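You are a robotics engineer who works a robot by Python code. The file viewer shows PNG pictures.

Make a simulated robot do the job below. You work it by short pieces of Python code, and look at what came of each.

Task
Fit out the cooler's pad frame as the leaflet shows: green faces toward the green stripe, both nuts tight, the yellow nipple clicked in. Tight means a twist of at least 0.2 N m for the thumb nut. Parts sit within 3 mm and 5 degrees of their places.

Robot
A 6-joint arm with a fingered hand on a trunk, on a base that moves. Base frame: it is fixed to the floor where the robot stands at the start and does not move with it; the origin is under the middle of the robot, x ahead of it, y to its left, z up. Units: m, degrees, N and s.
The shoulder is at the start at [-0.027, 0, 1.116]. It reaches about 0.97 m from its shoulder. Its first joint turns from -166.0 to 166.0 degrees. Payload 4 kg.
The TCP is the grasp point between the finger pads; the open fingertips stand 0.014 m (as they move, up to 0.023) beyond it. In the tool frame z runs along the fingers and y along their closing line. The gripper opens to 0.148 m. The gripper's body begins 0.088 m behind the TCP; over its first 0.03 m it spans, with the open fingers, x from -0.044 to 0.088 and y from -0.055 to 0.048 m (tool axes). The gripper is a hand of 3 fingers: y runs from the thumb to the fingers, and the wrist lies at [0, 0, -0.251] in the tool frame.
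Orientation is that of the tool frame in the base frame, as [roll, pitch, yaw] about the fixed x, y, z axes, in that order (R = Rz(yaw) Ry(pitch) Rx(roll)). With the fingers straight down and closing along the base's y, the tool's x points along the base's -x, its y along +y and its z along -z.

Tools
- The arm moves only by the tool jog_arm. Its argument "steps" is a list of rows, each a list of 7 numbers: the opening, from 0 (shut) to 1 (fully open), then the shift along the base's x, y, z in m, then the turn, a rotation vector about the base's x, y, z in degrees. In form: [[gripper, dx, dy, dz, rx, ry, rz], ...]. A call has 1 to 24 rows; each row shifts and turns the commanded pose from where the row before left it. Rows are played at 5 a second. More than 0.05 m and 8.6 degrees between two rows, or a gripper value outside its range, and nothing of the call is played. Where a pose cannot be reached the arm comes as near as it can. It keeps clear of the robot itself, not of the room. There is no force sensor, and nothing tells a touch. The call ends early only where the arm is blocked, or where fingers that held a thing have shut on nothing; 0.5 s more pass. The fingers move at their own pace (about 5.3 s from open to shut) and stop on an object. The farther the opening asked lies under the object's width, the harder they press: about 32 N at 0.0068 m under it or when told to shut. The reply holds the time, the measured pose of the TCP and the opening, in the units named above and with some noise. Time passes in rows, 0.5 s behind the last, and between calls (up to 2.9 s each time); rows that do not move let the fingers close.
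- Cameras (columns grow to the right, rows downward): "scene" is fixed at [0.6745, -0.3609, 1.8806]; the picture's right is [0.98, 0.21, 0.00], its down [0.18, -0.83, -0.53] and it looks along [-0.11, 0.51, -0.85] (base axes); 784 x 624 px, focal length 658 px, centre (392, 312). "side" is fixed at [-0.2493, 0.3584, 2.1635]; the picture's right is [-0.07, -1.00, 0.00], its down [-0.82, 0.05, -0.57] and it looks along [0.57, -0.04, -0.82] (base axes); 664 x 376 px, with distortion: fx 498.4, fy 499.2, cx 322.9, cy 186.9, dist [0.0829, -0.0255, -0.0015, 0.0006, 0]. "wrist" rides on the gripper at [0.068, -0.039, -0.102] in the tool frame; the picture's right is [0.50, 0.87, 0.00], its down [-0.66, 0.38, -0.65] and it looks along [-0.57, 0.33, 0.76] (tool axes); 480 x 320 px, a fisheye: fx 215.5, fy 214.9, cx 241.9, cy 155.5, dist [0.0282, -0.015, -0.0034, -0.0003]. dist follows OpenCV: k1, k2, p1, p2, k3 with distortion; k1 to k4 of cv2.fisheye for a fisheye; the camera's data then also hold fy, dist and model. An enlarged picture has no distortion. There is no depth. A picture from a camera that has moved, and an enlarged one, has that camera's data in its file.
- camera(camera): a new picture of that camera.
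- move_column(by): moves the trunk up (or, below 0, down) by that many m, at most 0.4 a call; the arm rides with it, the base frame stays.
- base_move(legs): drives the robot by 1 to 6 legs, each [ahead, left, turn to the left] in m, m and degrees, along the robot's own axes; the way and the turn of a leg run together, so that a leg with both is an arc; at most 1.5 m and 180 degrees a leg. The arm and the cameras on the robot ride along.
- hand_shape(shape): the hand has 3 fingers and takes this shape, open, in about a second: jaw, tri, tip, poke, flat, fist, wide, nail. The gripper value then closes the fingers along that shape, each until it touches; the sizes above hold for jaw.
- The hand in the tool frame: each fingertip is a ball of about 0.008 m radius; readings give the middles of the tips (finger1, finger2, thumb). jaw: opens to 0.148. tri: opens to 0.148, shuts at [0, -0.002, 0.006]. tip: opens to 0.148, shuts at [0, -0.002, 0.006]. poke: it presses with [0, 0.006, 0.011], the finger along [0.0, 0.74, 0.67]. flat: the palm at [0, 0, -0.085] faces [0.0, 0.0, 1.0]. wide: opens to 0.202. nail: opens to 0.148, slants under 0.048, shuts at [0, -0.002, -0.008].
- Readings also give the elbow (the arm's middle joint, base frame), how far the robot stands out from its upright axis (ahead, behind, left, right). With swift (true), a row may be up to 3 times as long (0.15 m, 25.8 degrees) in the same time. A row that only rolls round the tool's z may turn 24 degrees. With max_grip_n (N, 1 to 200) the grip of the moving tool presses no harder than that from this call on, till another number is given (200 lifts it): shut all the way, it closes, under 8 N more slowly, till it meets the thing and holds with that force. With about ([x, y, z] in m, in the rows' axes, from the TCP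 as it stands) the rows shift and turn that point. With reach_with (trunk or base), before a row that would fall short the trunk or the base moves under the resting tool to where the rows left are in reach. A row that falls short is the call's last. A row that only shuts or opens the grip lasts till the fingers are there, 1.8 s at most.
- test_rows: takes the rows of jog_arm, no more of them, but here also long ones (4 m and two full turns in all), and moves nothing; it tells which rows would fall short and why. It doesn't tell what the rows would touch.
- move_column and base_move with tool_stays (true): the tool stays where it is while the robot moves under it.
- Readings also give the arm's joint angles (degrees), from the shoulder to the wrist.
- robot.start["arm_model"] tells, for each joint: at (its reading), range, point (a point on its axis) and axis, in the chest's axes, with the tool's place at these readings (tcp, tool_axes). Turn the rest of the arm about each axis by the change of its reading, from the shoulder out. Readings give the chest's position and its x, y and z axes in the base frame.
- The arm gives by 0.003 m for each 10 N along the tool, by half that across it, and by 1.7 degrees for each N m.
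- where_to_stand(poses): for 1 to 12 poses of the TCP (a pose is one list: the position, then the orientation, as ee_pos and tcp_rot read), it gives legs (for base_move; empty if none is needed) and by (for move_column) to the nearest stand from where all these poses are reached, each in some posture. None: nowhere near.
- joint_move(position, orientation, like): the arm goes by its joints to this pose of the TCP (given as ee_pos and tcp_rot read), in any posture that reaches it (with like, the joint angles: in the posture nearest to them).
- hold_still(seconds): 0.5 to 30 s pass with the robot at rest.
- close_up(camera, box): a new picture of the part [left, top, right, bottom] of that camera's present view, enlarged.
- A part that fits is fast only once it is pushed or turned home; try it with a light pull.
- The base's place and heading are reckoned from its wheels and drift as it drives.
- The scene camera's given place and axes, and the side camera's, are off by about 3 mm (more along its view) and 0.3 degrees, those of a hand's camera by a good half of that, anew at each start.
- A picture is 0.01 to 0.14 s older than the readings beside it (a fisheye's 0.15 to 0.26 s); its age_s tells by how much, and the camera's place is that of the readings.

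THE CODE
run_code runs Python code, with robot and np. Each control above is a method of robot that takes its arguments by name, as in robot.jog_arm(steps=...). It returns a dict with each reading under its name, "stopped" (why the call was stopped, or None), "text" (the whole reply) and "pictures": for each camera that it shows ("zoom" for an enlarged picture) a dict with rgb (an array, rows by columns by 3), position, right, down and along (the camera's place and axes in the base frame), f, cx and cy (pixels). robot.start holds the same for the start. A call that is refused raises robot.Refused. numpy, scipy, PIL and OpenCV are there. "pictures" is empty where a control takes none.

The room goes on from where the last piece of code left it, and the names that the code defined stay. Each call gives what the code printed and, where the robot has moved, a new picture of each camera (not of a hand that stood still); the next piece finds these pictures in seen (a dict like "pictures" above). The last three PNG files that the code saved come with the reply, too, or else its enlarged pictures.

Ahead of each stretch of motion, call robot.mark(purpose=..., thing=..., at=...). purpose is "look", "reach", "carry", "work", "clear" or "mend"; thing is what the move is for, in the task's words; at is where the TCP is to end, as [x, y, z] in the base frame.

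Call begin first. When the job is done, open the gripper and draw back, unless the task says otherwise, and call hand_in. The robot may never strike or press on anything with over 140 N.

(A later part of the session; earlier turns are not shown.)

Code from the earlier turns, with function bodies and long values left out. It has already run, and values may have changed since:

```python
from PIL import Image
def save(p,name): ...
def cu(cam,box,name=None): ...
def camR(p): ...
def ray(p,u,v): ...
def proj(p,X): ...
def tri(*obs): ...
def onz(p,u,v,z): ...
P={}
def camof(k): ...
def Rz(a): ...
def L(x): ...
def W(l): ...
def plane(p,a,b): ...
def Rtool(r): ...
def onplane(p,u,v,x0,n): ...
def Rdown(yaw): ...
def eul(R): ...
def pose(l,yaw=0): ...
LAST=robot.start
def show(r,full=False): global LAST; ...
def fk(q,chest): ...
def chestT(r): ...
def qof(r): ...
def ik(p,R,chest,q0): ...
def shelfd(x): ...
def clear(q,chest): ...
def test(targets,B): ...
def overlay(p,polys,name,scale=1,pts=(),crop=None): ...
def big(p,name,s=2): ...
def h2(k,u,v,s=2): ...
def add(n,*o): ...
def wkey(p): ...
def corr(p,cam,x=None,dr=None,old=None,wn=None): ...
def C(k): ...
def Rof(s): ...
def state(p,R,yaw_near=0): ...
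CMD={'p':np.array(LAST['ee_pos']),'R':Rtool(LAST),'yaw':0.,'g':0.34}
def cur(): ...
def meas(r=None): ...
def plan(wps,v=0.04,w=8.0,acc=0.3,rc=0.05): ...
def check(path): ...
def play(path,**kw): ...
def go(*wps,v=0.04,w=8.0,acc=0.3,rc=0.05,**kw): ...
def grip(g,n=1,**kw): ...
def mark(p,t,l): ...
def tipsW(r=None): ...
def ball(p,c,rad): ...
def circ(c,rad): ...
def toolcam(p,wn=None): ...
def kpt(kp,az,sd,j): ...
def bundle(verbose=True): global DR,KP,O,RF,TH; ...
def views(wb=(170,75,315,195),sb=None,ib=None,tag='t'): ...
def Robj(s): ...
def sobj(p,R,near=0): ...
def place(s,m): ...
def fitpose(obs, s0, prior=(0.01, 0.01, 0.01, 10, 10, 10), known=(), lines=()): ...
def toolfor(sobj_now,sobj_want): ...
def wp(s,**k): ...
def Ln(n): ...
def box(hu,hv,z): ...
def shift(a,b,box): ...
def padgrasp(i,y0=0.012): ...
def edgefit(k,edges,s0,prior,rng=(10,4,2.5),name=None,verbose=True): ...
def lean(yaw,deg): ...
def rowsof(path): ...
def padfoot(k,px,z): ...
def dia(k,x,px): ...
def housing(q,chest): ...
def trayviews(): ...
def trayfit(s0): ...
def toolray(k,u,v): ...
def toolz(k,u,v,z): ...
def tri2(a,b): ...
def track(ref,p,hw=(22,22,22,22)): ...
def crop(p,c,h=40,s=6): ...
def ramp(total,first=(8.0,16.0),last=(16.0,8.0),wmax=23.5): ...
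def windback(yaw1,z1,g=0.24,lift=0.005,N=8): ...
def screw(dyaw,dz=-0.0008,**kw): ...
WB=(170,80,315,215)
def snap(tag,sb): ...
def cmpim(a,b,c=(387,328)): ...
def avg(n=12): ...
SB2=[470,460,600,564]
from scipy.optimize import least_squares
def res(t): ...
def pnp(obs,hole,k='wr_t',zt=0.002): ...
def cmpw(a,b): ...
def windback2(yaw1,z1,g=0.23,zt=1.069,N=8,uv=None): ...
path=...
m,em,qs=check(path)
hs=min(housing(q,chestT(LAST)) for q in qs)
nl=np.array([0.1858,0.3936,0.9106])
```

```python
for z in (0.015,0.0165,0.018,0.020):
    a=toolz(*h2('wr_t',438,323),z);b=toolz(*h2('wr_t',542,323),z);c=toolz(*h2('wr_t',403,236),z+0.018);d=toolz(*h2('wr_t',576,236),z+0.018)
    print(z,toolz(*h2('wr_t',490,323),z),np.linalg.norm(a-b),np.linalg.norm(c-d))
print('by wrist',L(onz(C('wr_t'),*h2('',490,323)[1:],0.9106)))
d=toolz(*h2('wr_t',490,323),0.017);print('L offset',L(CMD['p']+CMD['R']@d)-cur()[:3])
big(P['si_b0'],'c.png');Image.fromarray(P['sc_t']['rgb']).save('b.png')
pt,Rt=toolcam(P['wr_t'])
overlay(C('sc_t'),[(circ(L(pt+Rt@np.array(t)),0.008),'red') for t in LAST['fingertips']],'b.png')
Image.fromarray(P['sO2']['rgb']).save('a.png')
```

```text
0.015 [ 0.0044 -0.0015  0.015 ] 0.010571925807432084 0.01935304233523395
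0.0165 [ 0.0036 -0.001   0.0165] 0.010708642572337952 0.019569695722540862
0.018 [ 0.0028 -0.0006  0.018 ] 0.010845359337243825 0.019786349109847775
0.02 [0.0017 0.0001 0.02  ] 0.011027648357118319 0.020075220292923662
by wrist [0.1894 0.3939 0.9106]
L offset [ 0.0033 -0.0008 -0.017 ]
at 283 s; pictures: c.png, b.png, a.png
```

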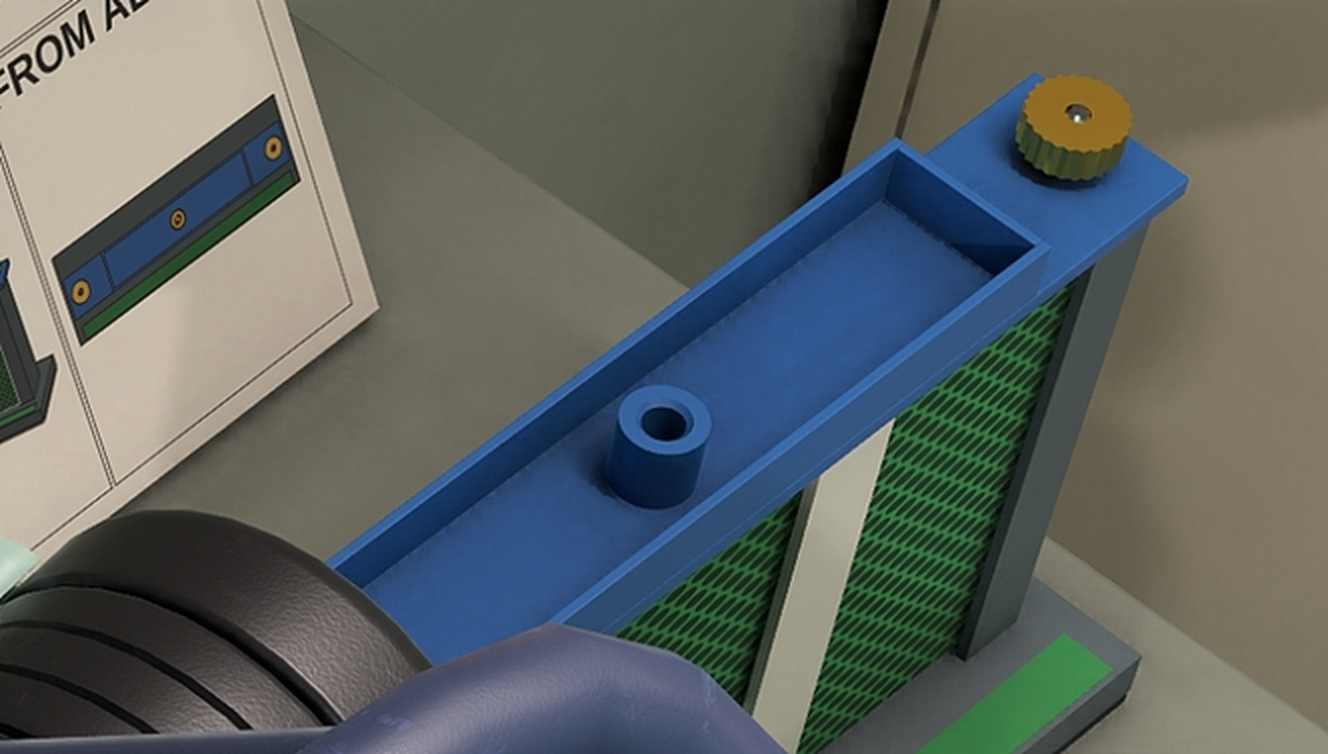

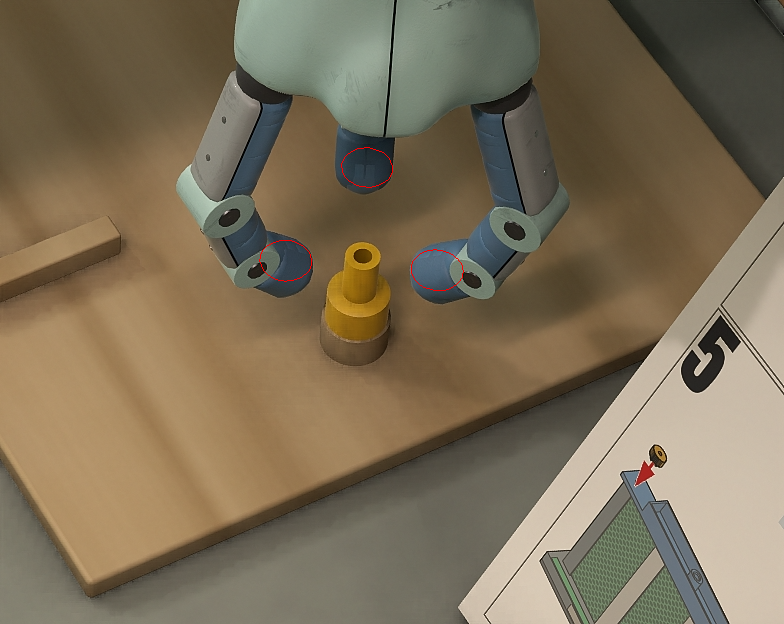

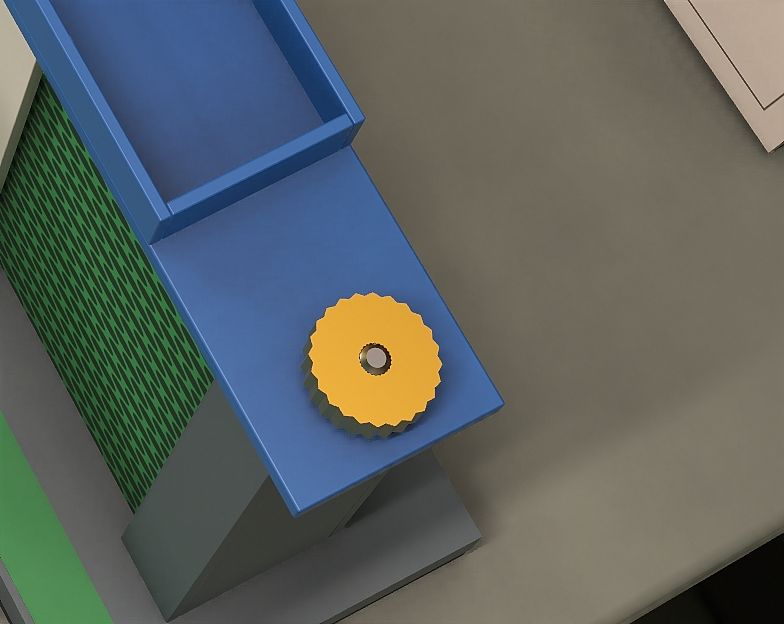

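```python
print('boss',tri2(('sc_b0',384.7,333),h2('si_b0',664.5,420)))
go(dict(d=[0.0013,-0.0007,-0.012]),dict(z=0.8938,g=0.2),v=0.012,acc=0.45,rc=0.005)
views(WB,[385,185,515,289],[230,165,340,227])
print(LAST['fingertips'])
```

```text
boss (array([-0.0009,  0.0006,  1.0655]), array([0.0001, 0.0001]))
rows 5 shelf clr [0.1077 0.2004 0.2002] ikerr 0.0000 qmin [ -7.  14.  95.  -2.  55. 127.] qmax [ -7.  16.  97.  -2.  59. 127.]
t 283.8 L [0.1867 0.3934 0.8964] yaw 150.75 zax [0.18 0.13] w 0.0291 r [0.0236 0.0239 0.0228] tz [0.0059 0.0066 0.0065] stop None
   q [-6.8, 16.3, 0.0, 97.2, -1.5, 55.0, 126.6]
   meas-cmd mm [ 0.3 -1.4  2.6] deg [-0.25  0.13 -0.18]
tool by cam [   0.1841    0.3929    0.8948 -209.253     0.115    -0.148 ] cmd [   0.1864    0.3948    0.8938 -209.        0.        0.    ]
[[0.0204, 0.0119, 0.0059], [-0.0209, 0.0116, 0.0066], [-0.0004, -0.0228, 0.0065]]
at 284 s; pictures: scene, wrist, side, a.png, b.png, c.png
```

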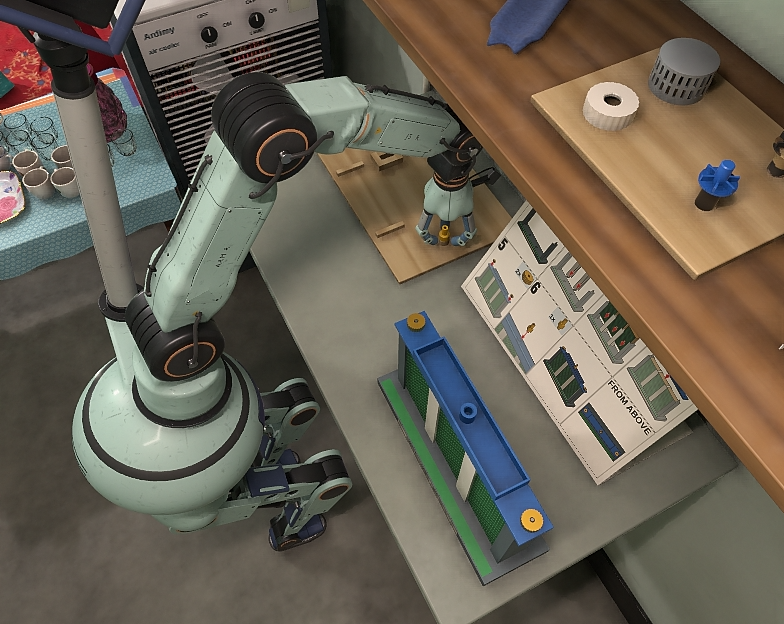

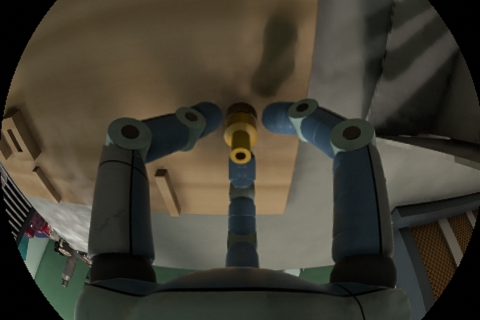

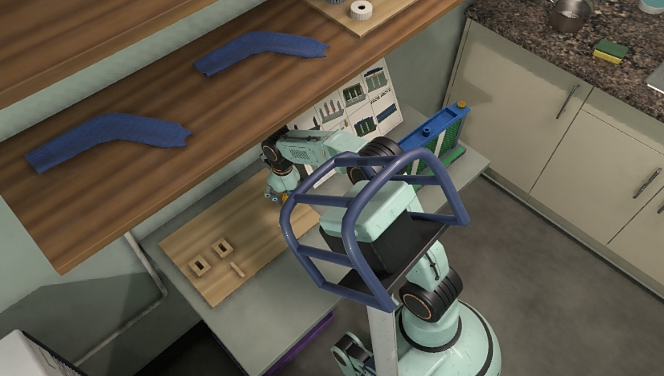

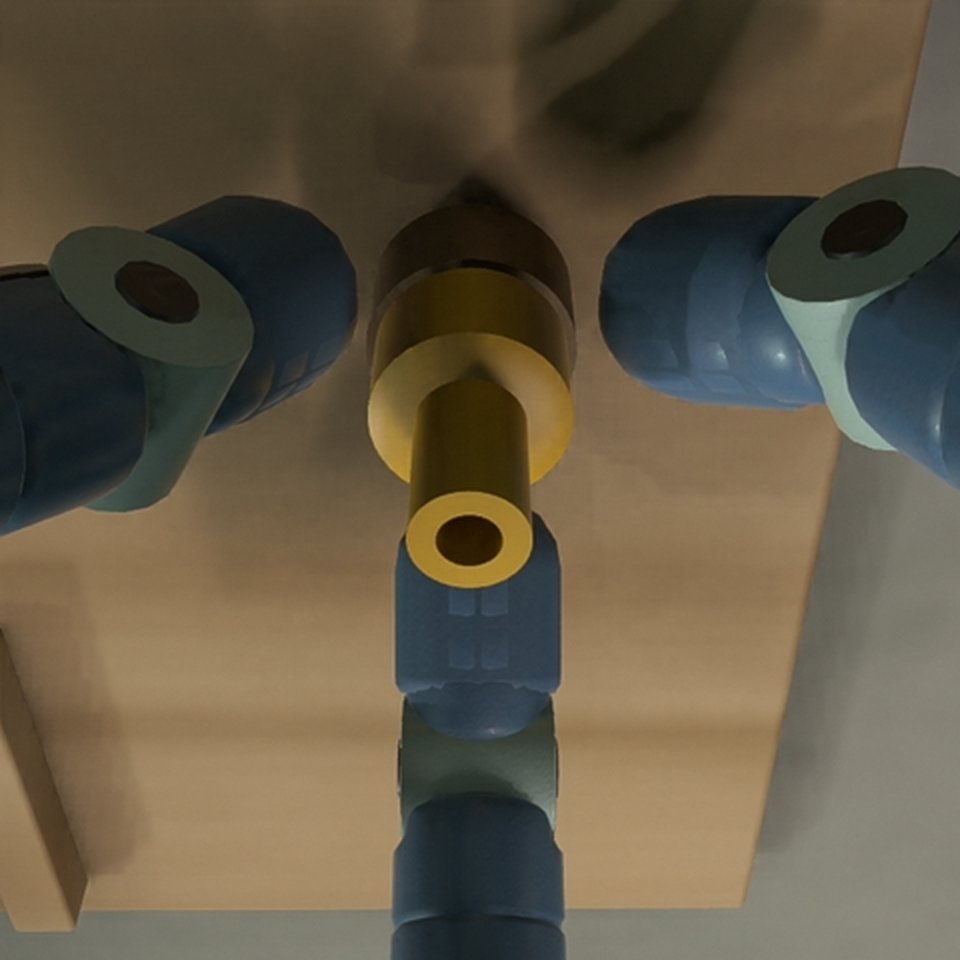

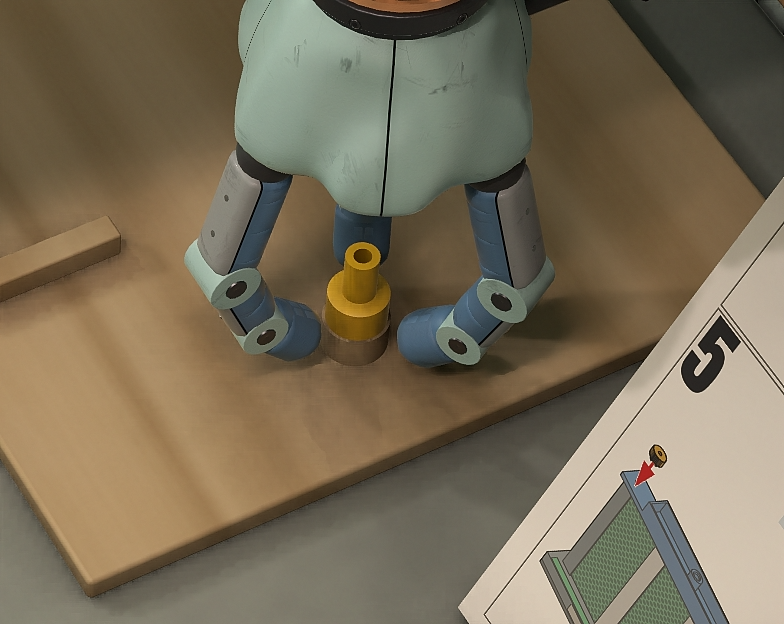

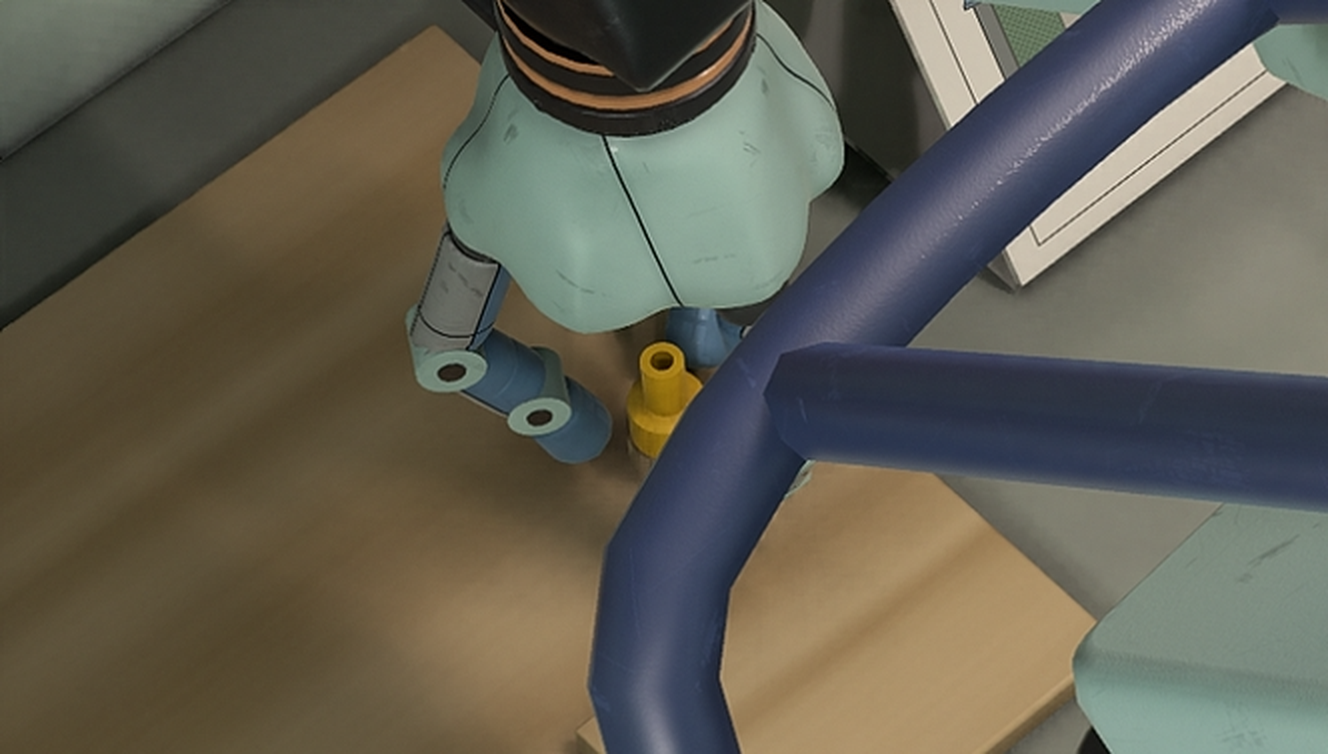

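```python
s=np.append(cur(),0.18);s[:3]+=[0.0004,0.001,-0.0023];s2=s.copy();s2[6]=0
play([s,s,s2,s2],max_grip_n=7)
views(WB,[385,185,515,289],[230,165,340,227])
print(LAST['fingertips'])
print('nipple top moved',shift(P['sc_np'],P['sc_t'],(349,246,377,300)))
```

```text
t 285.6 L [0.1867 0.3942 0.8922] yaw 150.75 zax [0.18 0.13] w 0.0182 r [0.0165 0.0175 0.0147] tz [0.0045 0.0049 0.0054] stop None
   q [-7.0, 16.5, 0.0, 97.2, -1.5, 54.7, 126.7]
   meas-cmd mm [-0.1 -1.6  0.7] deg [-0.25  0.13 -0.18]
tool by cam [   0.1856    0.3927    0.8925 -209.1789    0.0787   -0.2207] cmd [   0.1868    0.3958    0.8915 -209.        0.        0.    ]
[[0.0144, 0.0081, 0.0045], [-0.0158, 0.0076, 0.0049], [0.0001, -0.0147, 0.0054]]
nipple top moved [2.03 6.18 0.92]
at 286 s; pictures: scene, wrist, side, a.png, b.png, c.png
```

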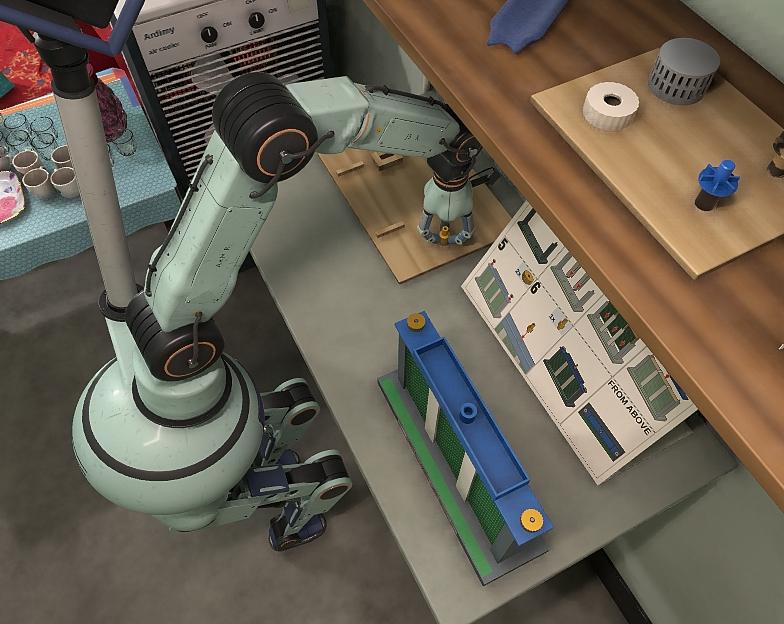

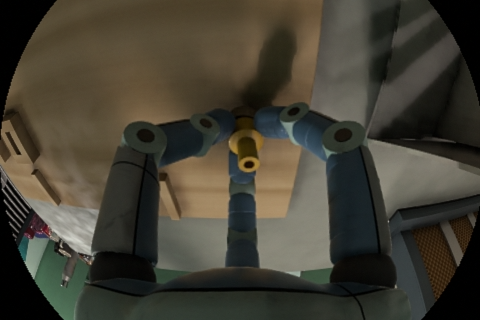

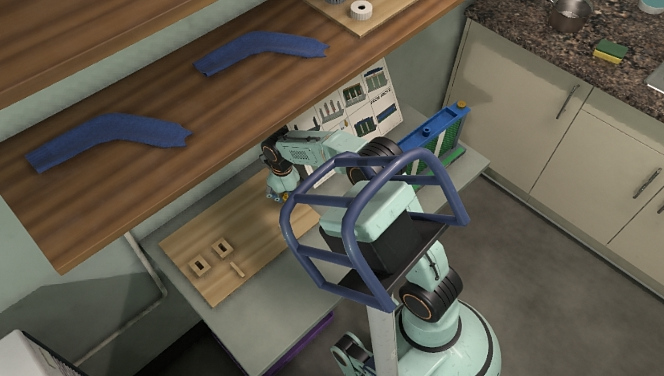

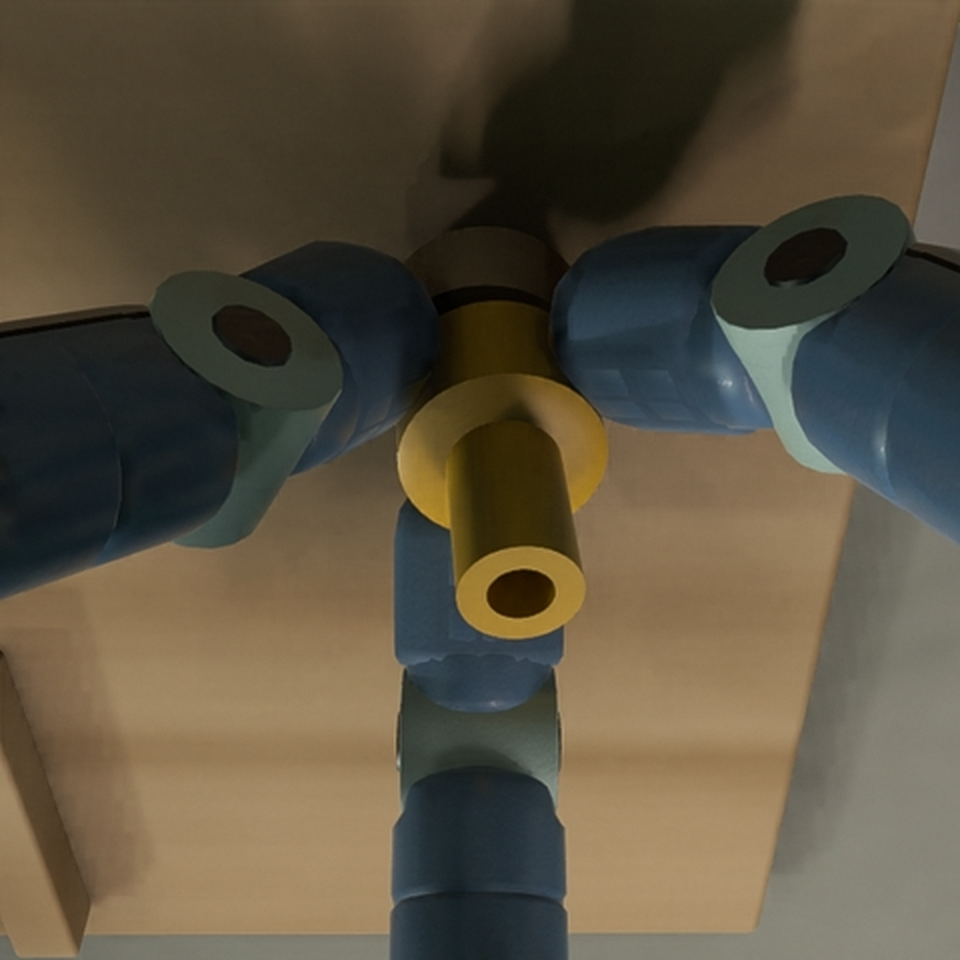

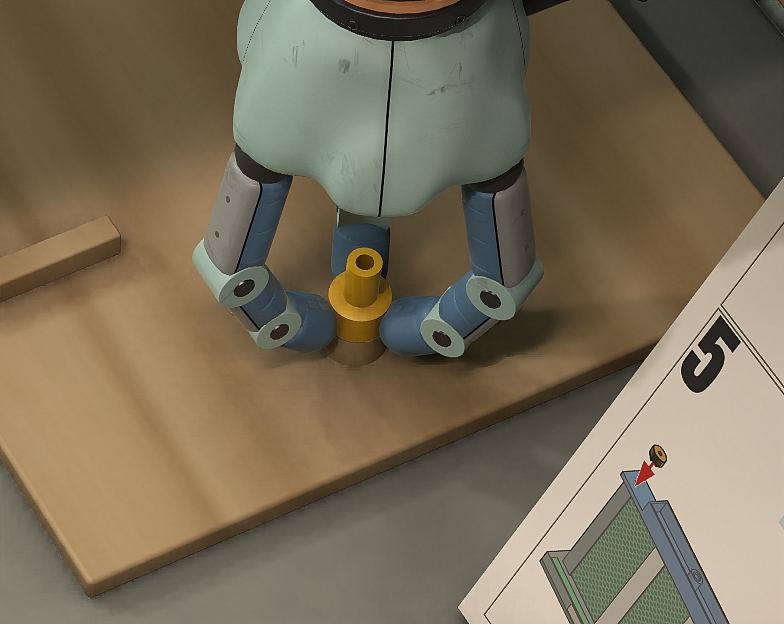

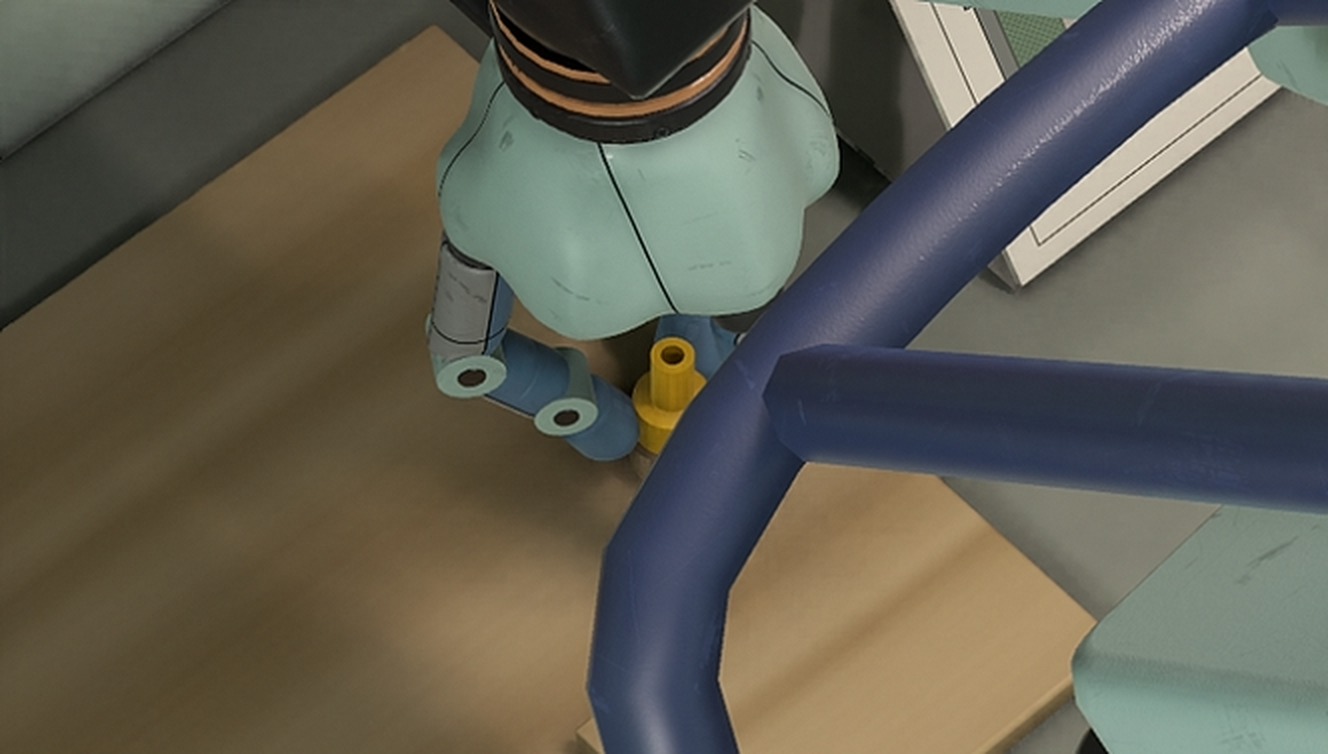

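```python
print('top',tri2(('sc_t',364.5,262.2),h2('si_t',672.5,355)))
print('collar',tri2(('sc_t',360.3,295.5),h2('si_t',670,400)))
P['wG']=P['wr_t']
mark('carry','yellow nipple',[-0.0009,0.0006,1.08])
go(dict(d=[0,-0.0005,0.016]),dict(d=[-0.004,0,0.022]),v=0.009,acc=0.45,rc=0.004)
views(WB,[385,165,515,269],[230,160,340,222])
print(LAST['fingertips'])
```

```text
top (array([0.185 , 0.3907, 0.911 ]), array([0.0002, 0.0002]))
collar (array([0.1859, 0.3926, 0.8916]), array([0.0001, 0.0001]))
rows 6 shelf clr [0.1062 0.1948 0.1945] ikerr 0.0000 qmin [ -7.  14.  95.  -2.  55. 127.] qmax [ -7.  16.  97.  -2.  60. 127.]
t 287.7 L [0.1831 0.393  0.931 ] yaw 150.75 zax [0.27 0.08] w 0.0182 r [0.0161 0.0175 0.0129] tz [0.004  0.0049 0.0052] stop None
   q [-7.1, 13.4, 0.0, 95.5, -1.5, 59.5, 126.7]
   meas-cmd mm [ 0.3 -2.3  1.5] deg [-0.25  0.08 -0.27]
tool by cam [   0.182     0.3937    0.9298 -209.1542    0.1565   -0.0879] cmd [   0.1828    0.3953    0.9295 -209.        0.        0.    ]
[[0.0141, 0.0077, 0.004], [-0.0158, 0.0076, 0.0049], [-0.0004, -0.0129, 0.0052]]
at 288 s; pictures: scene, wrist, side, a.png, b.png, c.png
```

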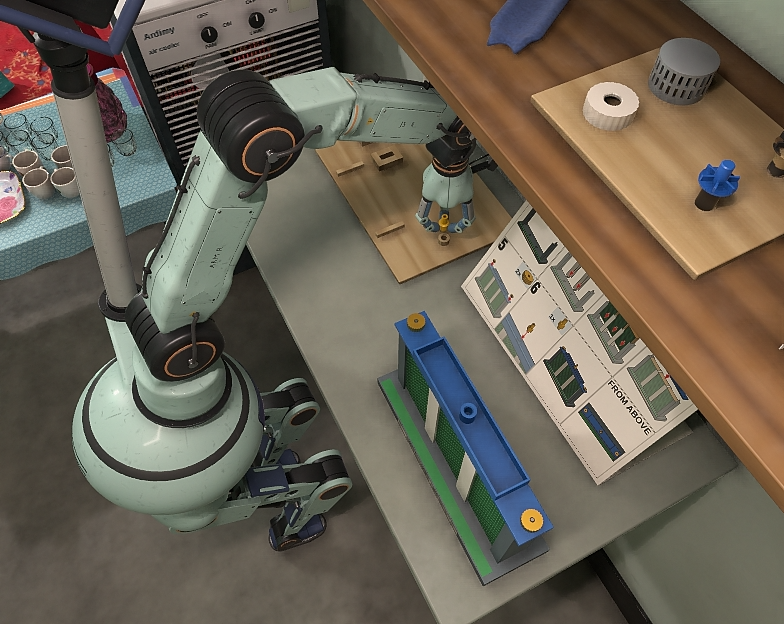

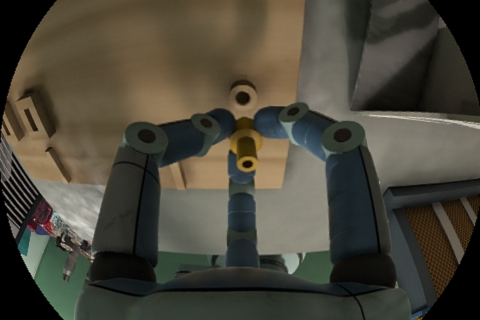

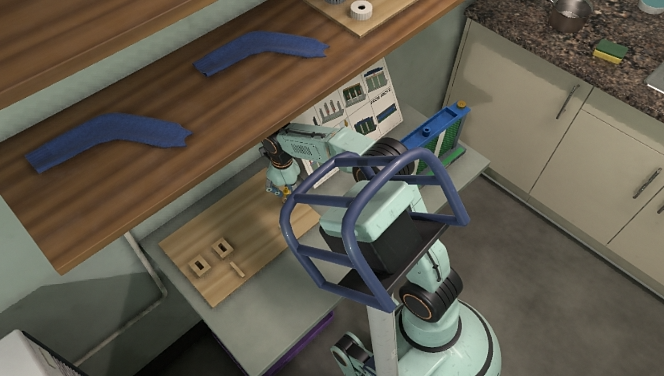

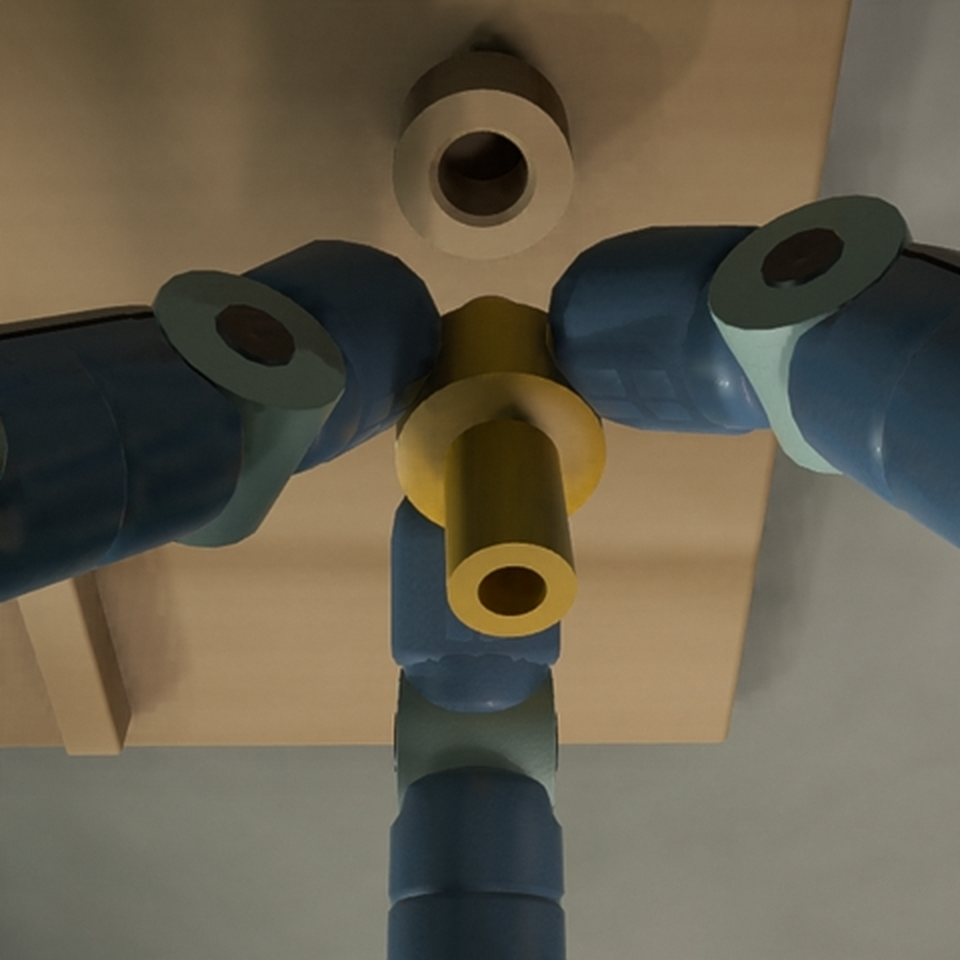

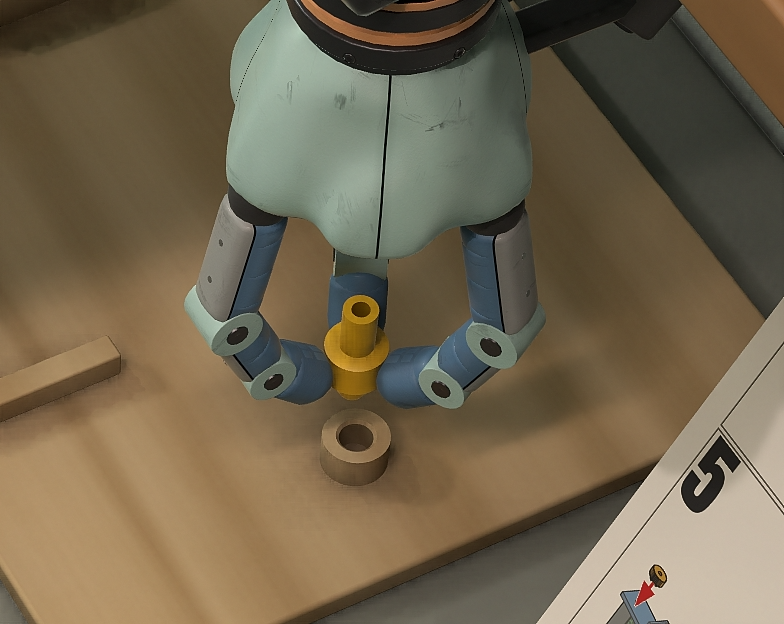

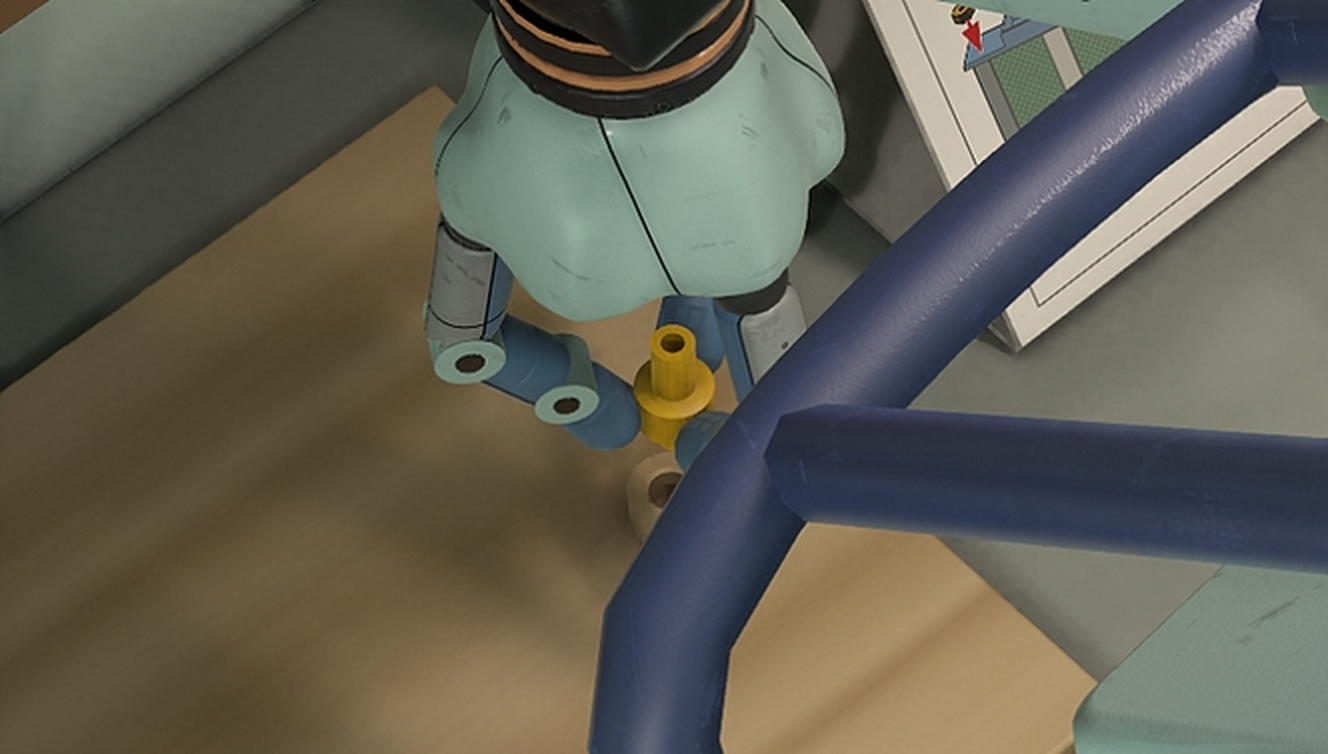

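```python
P['sc_nh'],P['si_nh'],P['wr_nh']=P['sc_t'],P['si_t'],P['wr_t']
T=tri2(('sc_nh',360.5,309.7),h2('si_nh',673,342.5));Cc=tri2(('sc_nh',356.5,345),h2('si_nh',674.5,386.5));print(T,Cc,(T[0]-Cc[0]))
def ncirc(c,ax,h,r,t0=0,t1=6.29):
    ax=ax/np.linalg.norm(ax);e1=np.cross(ax,[0,1,0]);e1/=np.linalg.norm(e1);e2=np.cross(ax,e1)
    return [c+ax*h+r*(np.cos(t)*e1+np.sin(t)*e2) for t in np.linspace(t0,t1,60)]
def nmodel(c,ax,col='red'): return [(ncirc(c,ax,h,r),col) for h,r in((0.018,0.0055),(0.018,0.003),(0,0.01),(-0.012,0.01),(-0.022,0.005))]
pw=C('wr_nh')
def res(x):
    c=x[:3];ax=np.array([x[3],x[4],1.]);ax/=np.linalg.norm(ax);t=c+0.018*ax;dw=x[5:8]
    r=[proj(C('sc_nh'),t)[0]-[360.5,309.7],proj(C('sc_nh'),c)[0]-[356.5,345],proj(C('si_nh'),t)[0]-h2('',673,342.5)[1:],proj(C('si_nh'),c)[0]-h2('',674.5,386.5)[1:],
       proj(pw,t-dw)[0]-h2('',512,590)[1:],proj(pw,c-dw)[0]-h2('',501,452)[1:],dw/0.002]
    return np.concatenate(r)
s=least_squares(res,np.r_[W(Cc[0]),0,0,0,0,0],x_scale=[1e-3]*3+[0.05]*2+[1e-3]*3);x=s.x
c=x[:3];ax=np.array([x[3],x[4],1.]);ax/=np.linalg.norm(ax)
print(np.round(s.fun,1),'c',L(c),'axis L',L(c+ax)-L(c),'dw',x[5:8])
overlay(C('sc_nh'),nmodel(c,ax),'b.png',scale=6,crop=(1850,1700,2450,2500))
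overlay(C('si_nh'),nmodel(c,ax),'c.png',scale=8,crop=(2400,1230,3000,1900))
overlay(pw,nmodel(c-x[5:8],ax),'a.png',scale=4,crop=(700,500,1300,1350))
```

```text
(array([0.1809, 0.3909, 0.9479]), array([0.0002, 0.0002])) (array([0.1812, 0.3919, 0.9297]), array([0., 0.])) [-0.0003 -0.001   0.0183]
[-0.3 -0.   0.6 -0.3  0.5  0.8 -0.1 -0.5  0.1 -0.6 -0.1  0.7 -0.3 -0.3 -0.6] c [0.1814 0.3918 0.9298] axis L [-0.0415 -0.0452  0.9981] dw [-0.0007 -0.0006 -0.0012]
at 288 s; pictures: b.png, c.png, a.png
```

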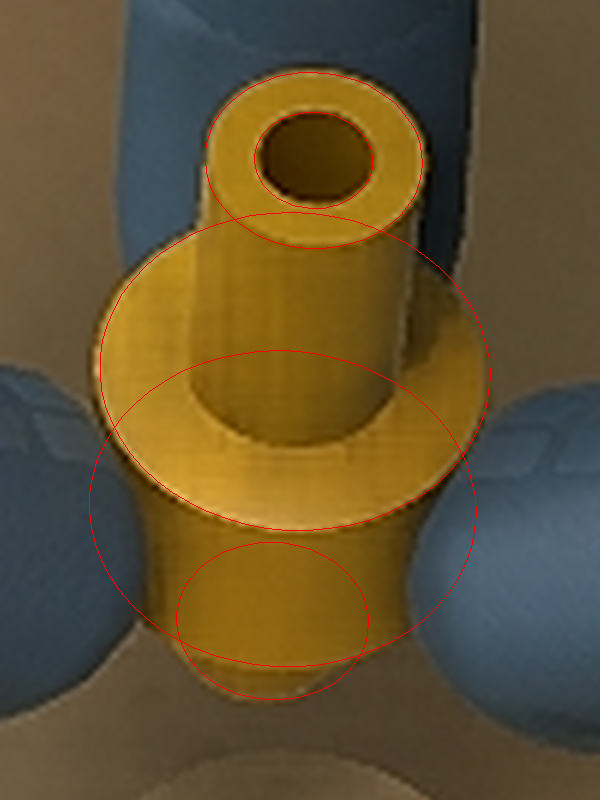

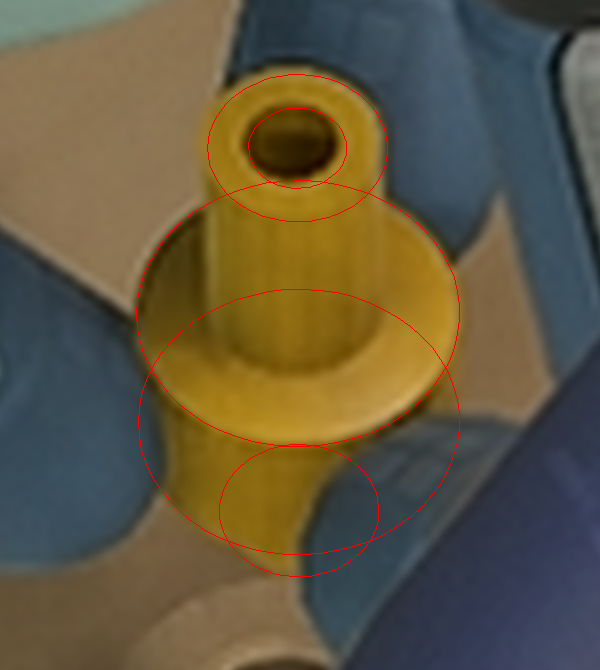

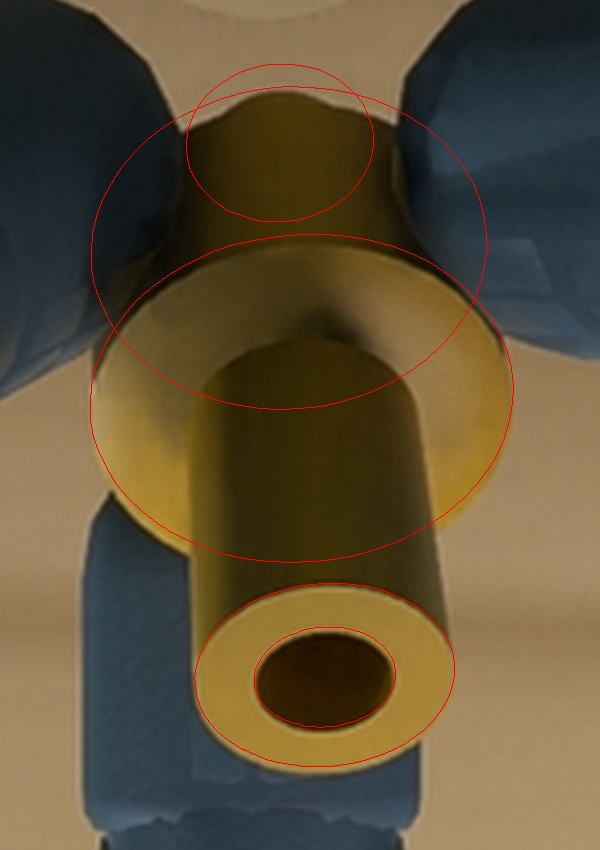

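```python
def cp(o,s,pts): return [((o[0]+a+0.5)/s-0.5,(o[1]+b+0.5)/s-0.5) for a,b in pts]
E={'wr_nh':{(0.018,0.0055):cp((700,500),4,[(328,585),(320,773),(194,683),(455,672)]),(0,0.01):cp((700,500),4,[(315,243),(90,415),(514,398),(190,553),(440,530)]),(0,0.0055):cp((700,500),4,[(310,339)]),(-0.012,0.01):cp((700,500),4,[(215,122),(370,114)])},
 'sc_nh':{(0.018,0.0055):cp((1850,1700),6,[(315,70),(315,247),(206,158),(425,162)]),(0,0.01):cp((1850,1700),6,[(95,365),(488,378),(295,531)]),(0,0.0055):cp((1850,1700),6,[(295,445)]),(-0.012,0.01):cp((1850,1700),6,[(280,667),(150,628)])},
 'si_nh':{(0.018,0.0055):cp((2400,1230),8,[(293,67),(202,142),(382,142)]),(0,0.01):cp((2400,1230),8,[(137,315),(459,315),(297,444)]),(0,0.0055):cp((2400,1230),8,[(295,372)])}}
def cdist(cam,c,ax,h,r,uv):
    o,d=ray(cam,*uv);cc=c+ax*h;t=((cc-o)@ax)/(d@ax);return (np.linalg.norm(o+d*t-cc)-r)*1000
CC={k:C(k) for k in E}
def res(x):
    c=x[:3];ax=np.array([x[3],x[4],1.]);ax/=np.linalg.norm(ax);r=[]
    for k in E:
        off=x[5:8] if k[0]=='w' else (x[8:11] if k[:2]=='si' else 0)
        for (h,rad),pts in E[k].items(): r+=[cdist(CC[k],c-off,ax,h,rad,p)/0.12 for p in pts]
    return np.r_[r,x[5:8]/0.002,x[8:11]/0.0005]
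s=least_squares(res,np.r_[x[:8],0,0,0],x_scale=[1e-3]*3+[0.05]*2+[1e-3]*6);x=s.x
c=x[:3];ax=np.array([x[3],x[4],1.]);ax/=np.linalg.norm(ax)
print(np.round(s.fun,1),'c',L(c),'axis L',L(c+ax)-L(c),'dw',x[5:])
pt,Rt=toolcam(P['wr_nh'])
nC=(c-x[5:8]-pt)@Rt;nA=ax@Rt;print('in tool',nC,nA)
overlay(C('sc_nh'),nmodel(c,ax),'b.png',scale=6,crop=(1850,1700,2450,2500))
overlay(pw,nmodel(c-x[5:8],ax),'a.png',scale=4,crop=(700,500,1300,1350))
```

```text
[ 1.6 -0.2  0.8  0.5  2.   1.2  0.9 -0.6 -0.5 -5.4 -0.8  1.3 -0.9  2.   0.4  0.5  0.3  1.   1.8 -5.9  0.4  1.1 -1.1  0.6 -0.2 -0.4  0.1  3.2 -4.5
  0.1  0.  -0.  -0.6 -0.6 -0.4] c [0.181  0.3917 0.9302] axis L [-0.0218 -0.0435  0.9988] dw [ 0.0001  0.     -0.0001 -0.0003 -0.0003 -0.0002]
in tool [-0.      0.0022 -0.0005] [ 0.0021  0.0455 -0.999 ]
at 288 s; pictures: b.png, a.png
```

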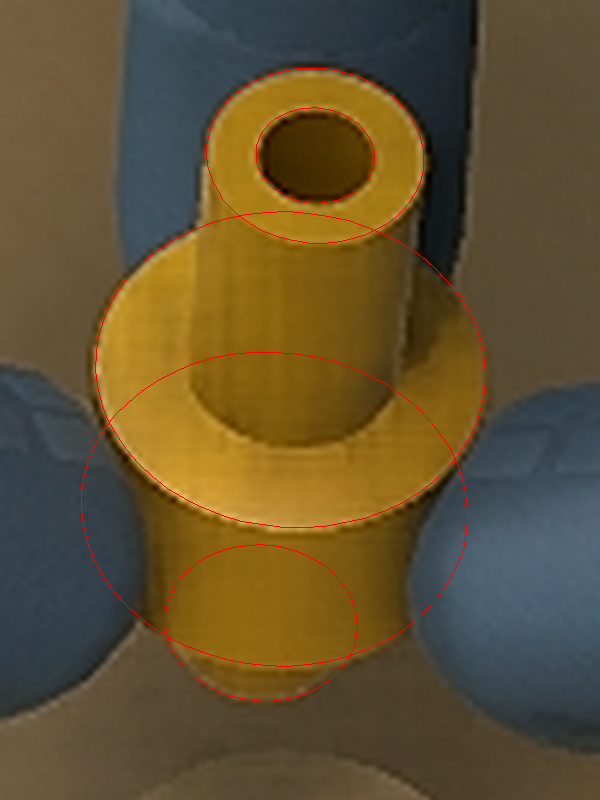

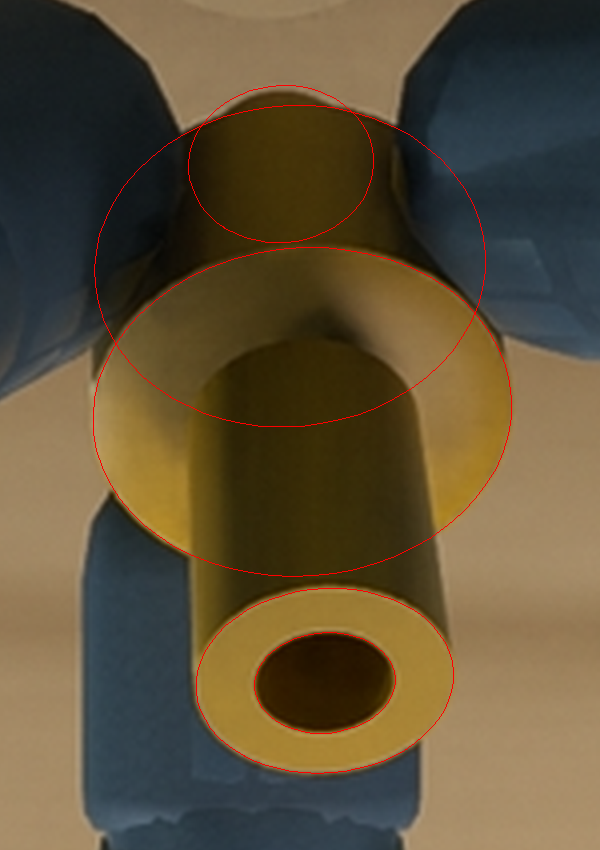

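```python
BOSS=np.array([-0.0009,0.0006,1.0655])
a_,b_=-2.5,1.25
Rn=Rof(np.array([0,0,0,-209,a_,b_]));print('axis',L(W([0,0,0])+Rn@nA))
tgt=L(W(BOSS+[0,0,0.027])-Rn@nC)-[0.0007,-0.0018,0.0003];print(tgt)
path=plan([dict(l=[0.17,0.395,0.965]),dict(l=[0.02,0.37,1.05],a=-1,b=0.5),dict(l=[-0.010,0.24,1.101],a=-2,b=1),dict(l=[tgt[0],tgt[1],1.101],a=a_,b=b_),dict(z=tgt[2])],v=0.04,acc=0.2,rc=[0.02,0.06,0.05,0.008])
m,em,qs=check(path);hs=min(housing(q,chestT(LAST)) for q in qs);print(hs)
print(np.round(path[-5:],4))
assert hs>0.012 and len(path)<=24
play(path)
SBB=[405,355,535,459];IBB=[372,95,482,157]
views(WB,SBB,IBB)
print(shift(P['wr_nh'],P['wr_t'],(215,265,295,325)))
```

```text
axis [0.0016 0.0028 1.    ]
[-0.0006  0.0043  1.0916]
rows 19 shelf clr [0.0836 0.071  0.0708] ikerr 0.0000 qmin [ -8. -19.  86.  -2.  61.  67.] qmax [ 52.  13. 112.   6.  82. 127.]
0.017879725617731212
[[  -0.0034    0.0749    1.101  -209.       -2.3503    1.1751    0.    ]
 [  -0.0021    0.0438    1.101  -209.       -2.4162    1.2081    0.    ]
 [  -0.0012    0.0204    1.101  -209.       -2.4657    1.2329    0.    ]
 [  -0.0006    0.0053    1.0991 -209.       -2.4978    1.2489    0.    ]
 [  -0.0006    0.0043    1.0916 -209.       -2.5       1.25      0.    ]]
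t 292.0 L [-0.0001  0.0019  1.0922] yaw 150.95 zax [-1.36 -2.45] w 0.0182 r [0.0168 0.0175 0.0136] tz [0.0046 0.0049 0.0049] stop None
   q [51.6, 4.4, 0.0, 86.4, 6.4, 80.9, 67.1]
   meas-cmd mm [ 0.4 -2.4  0.6] deg [-0.05  0.05  0.11]
tool by cam [   0.0003    0.0015    1.0914 -209.2316   -2.5374    1.2775] cmd [  -0.0006    0.0043    1.0916 -209.       -2.5       1.25  ]
[-0.23 -1.84  0.78]
at 292 s; pictures: scene, wrist, side, a.png, b.png, c.png
```

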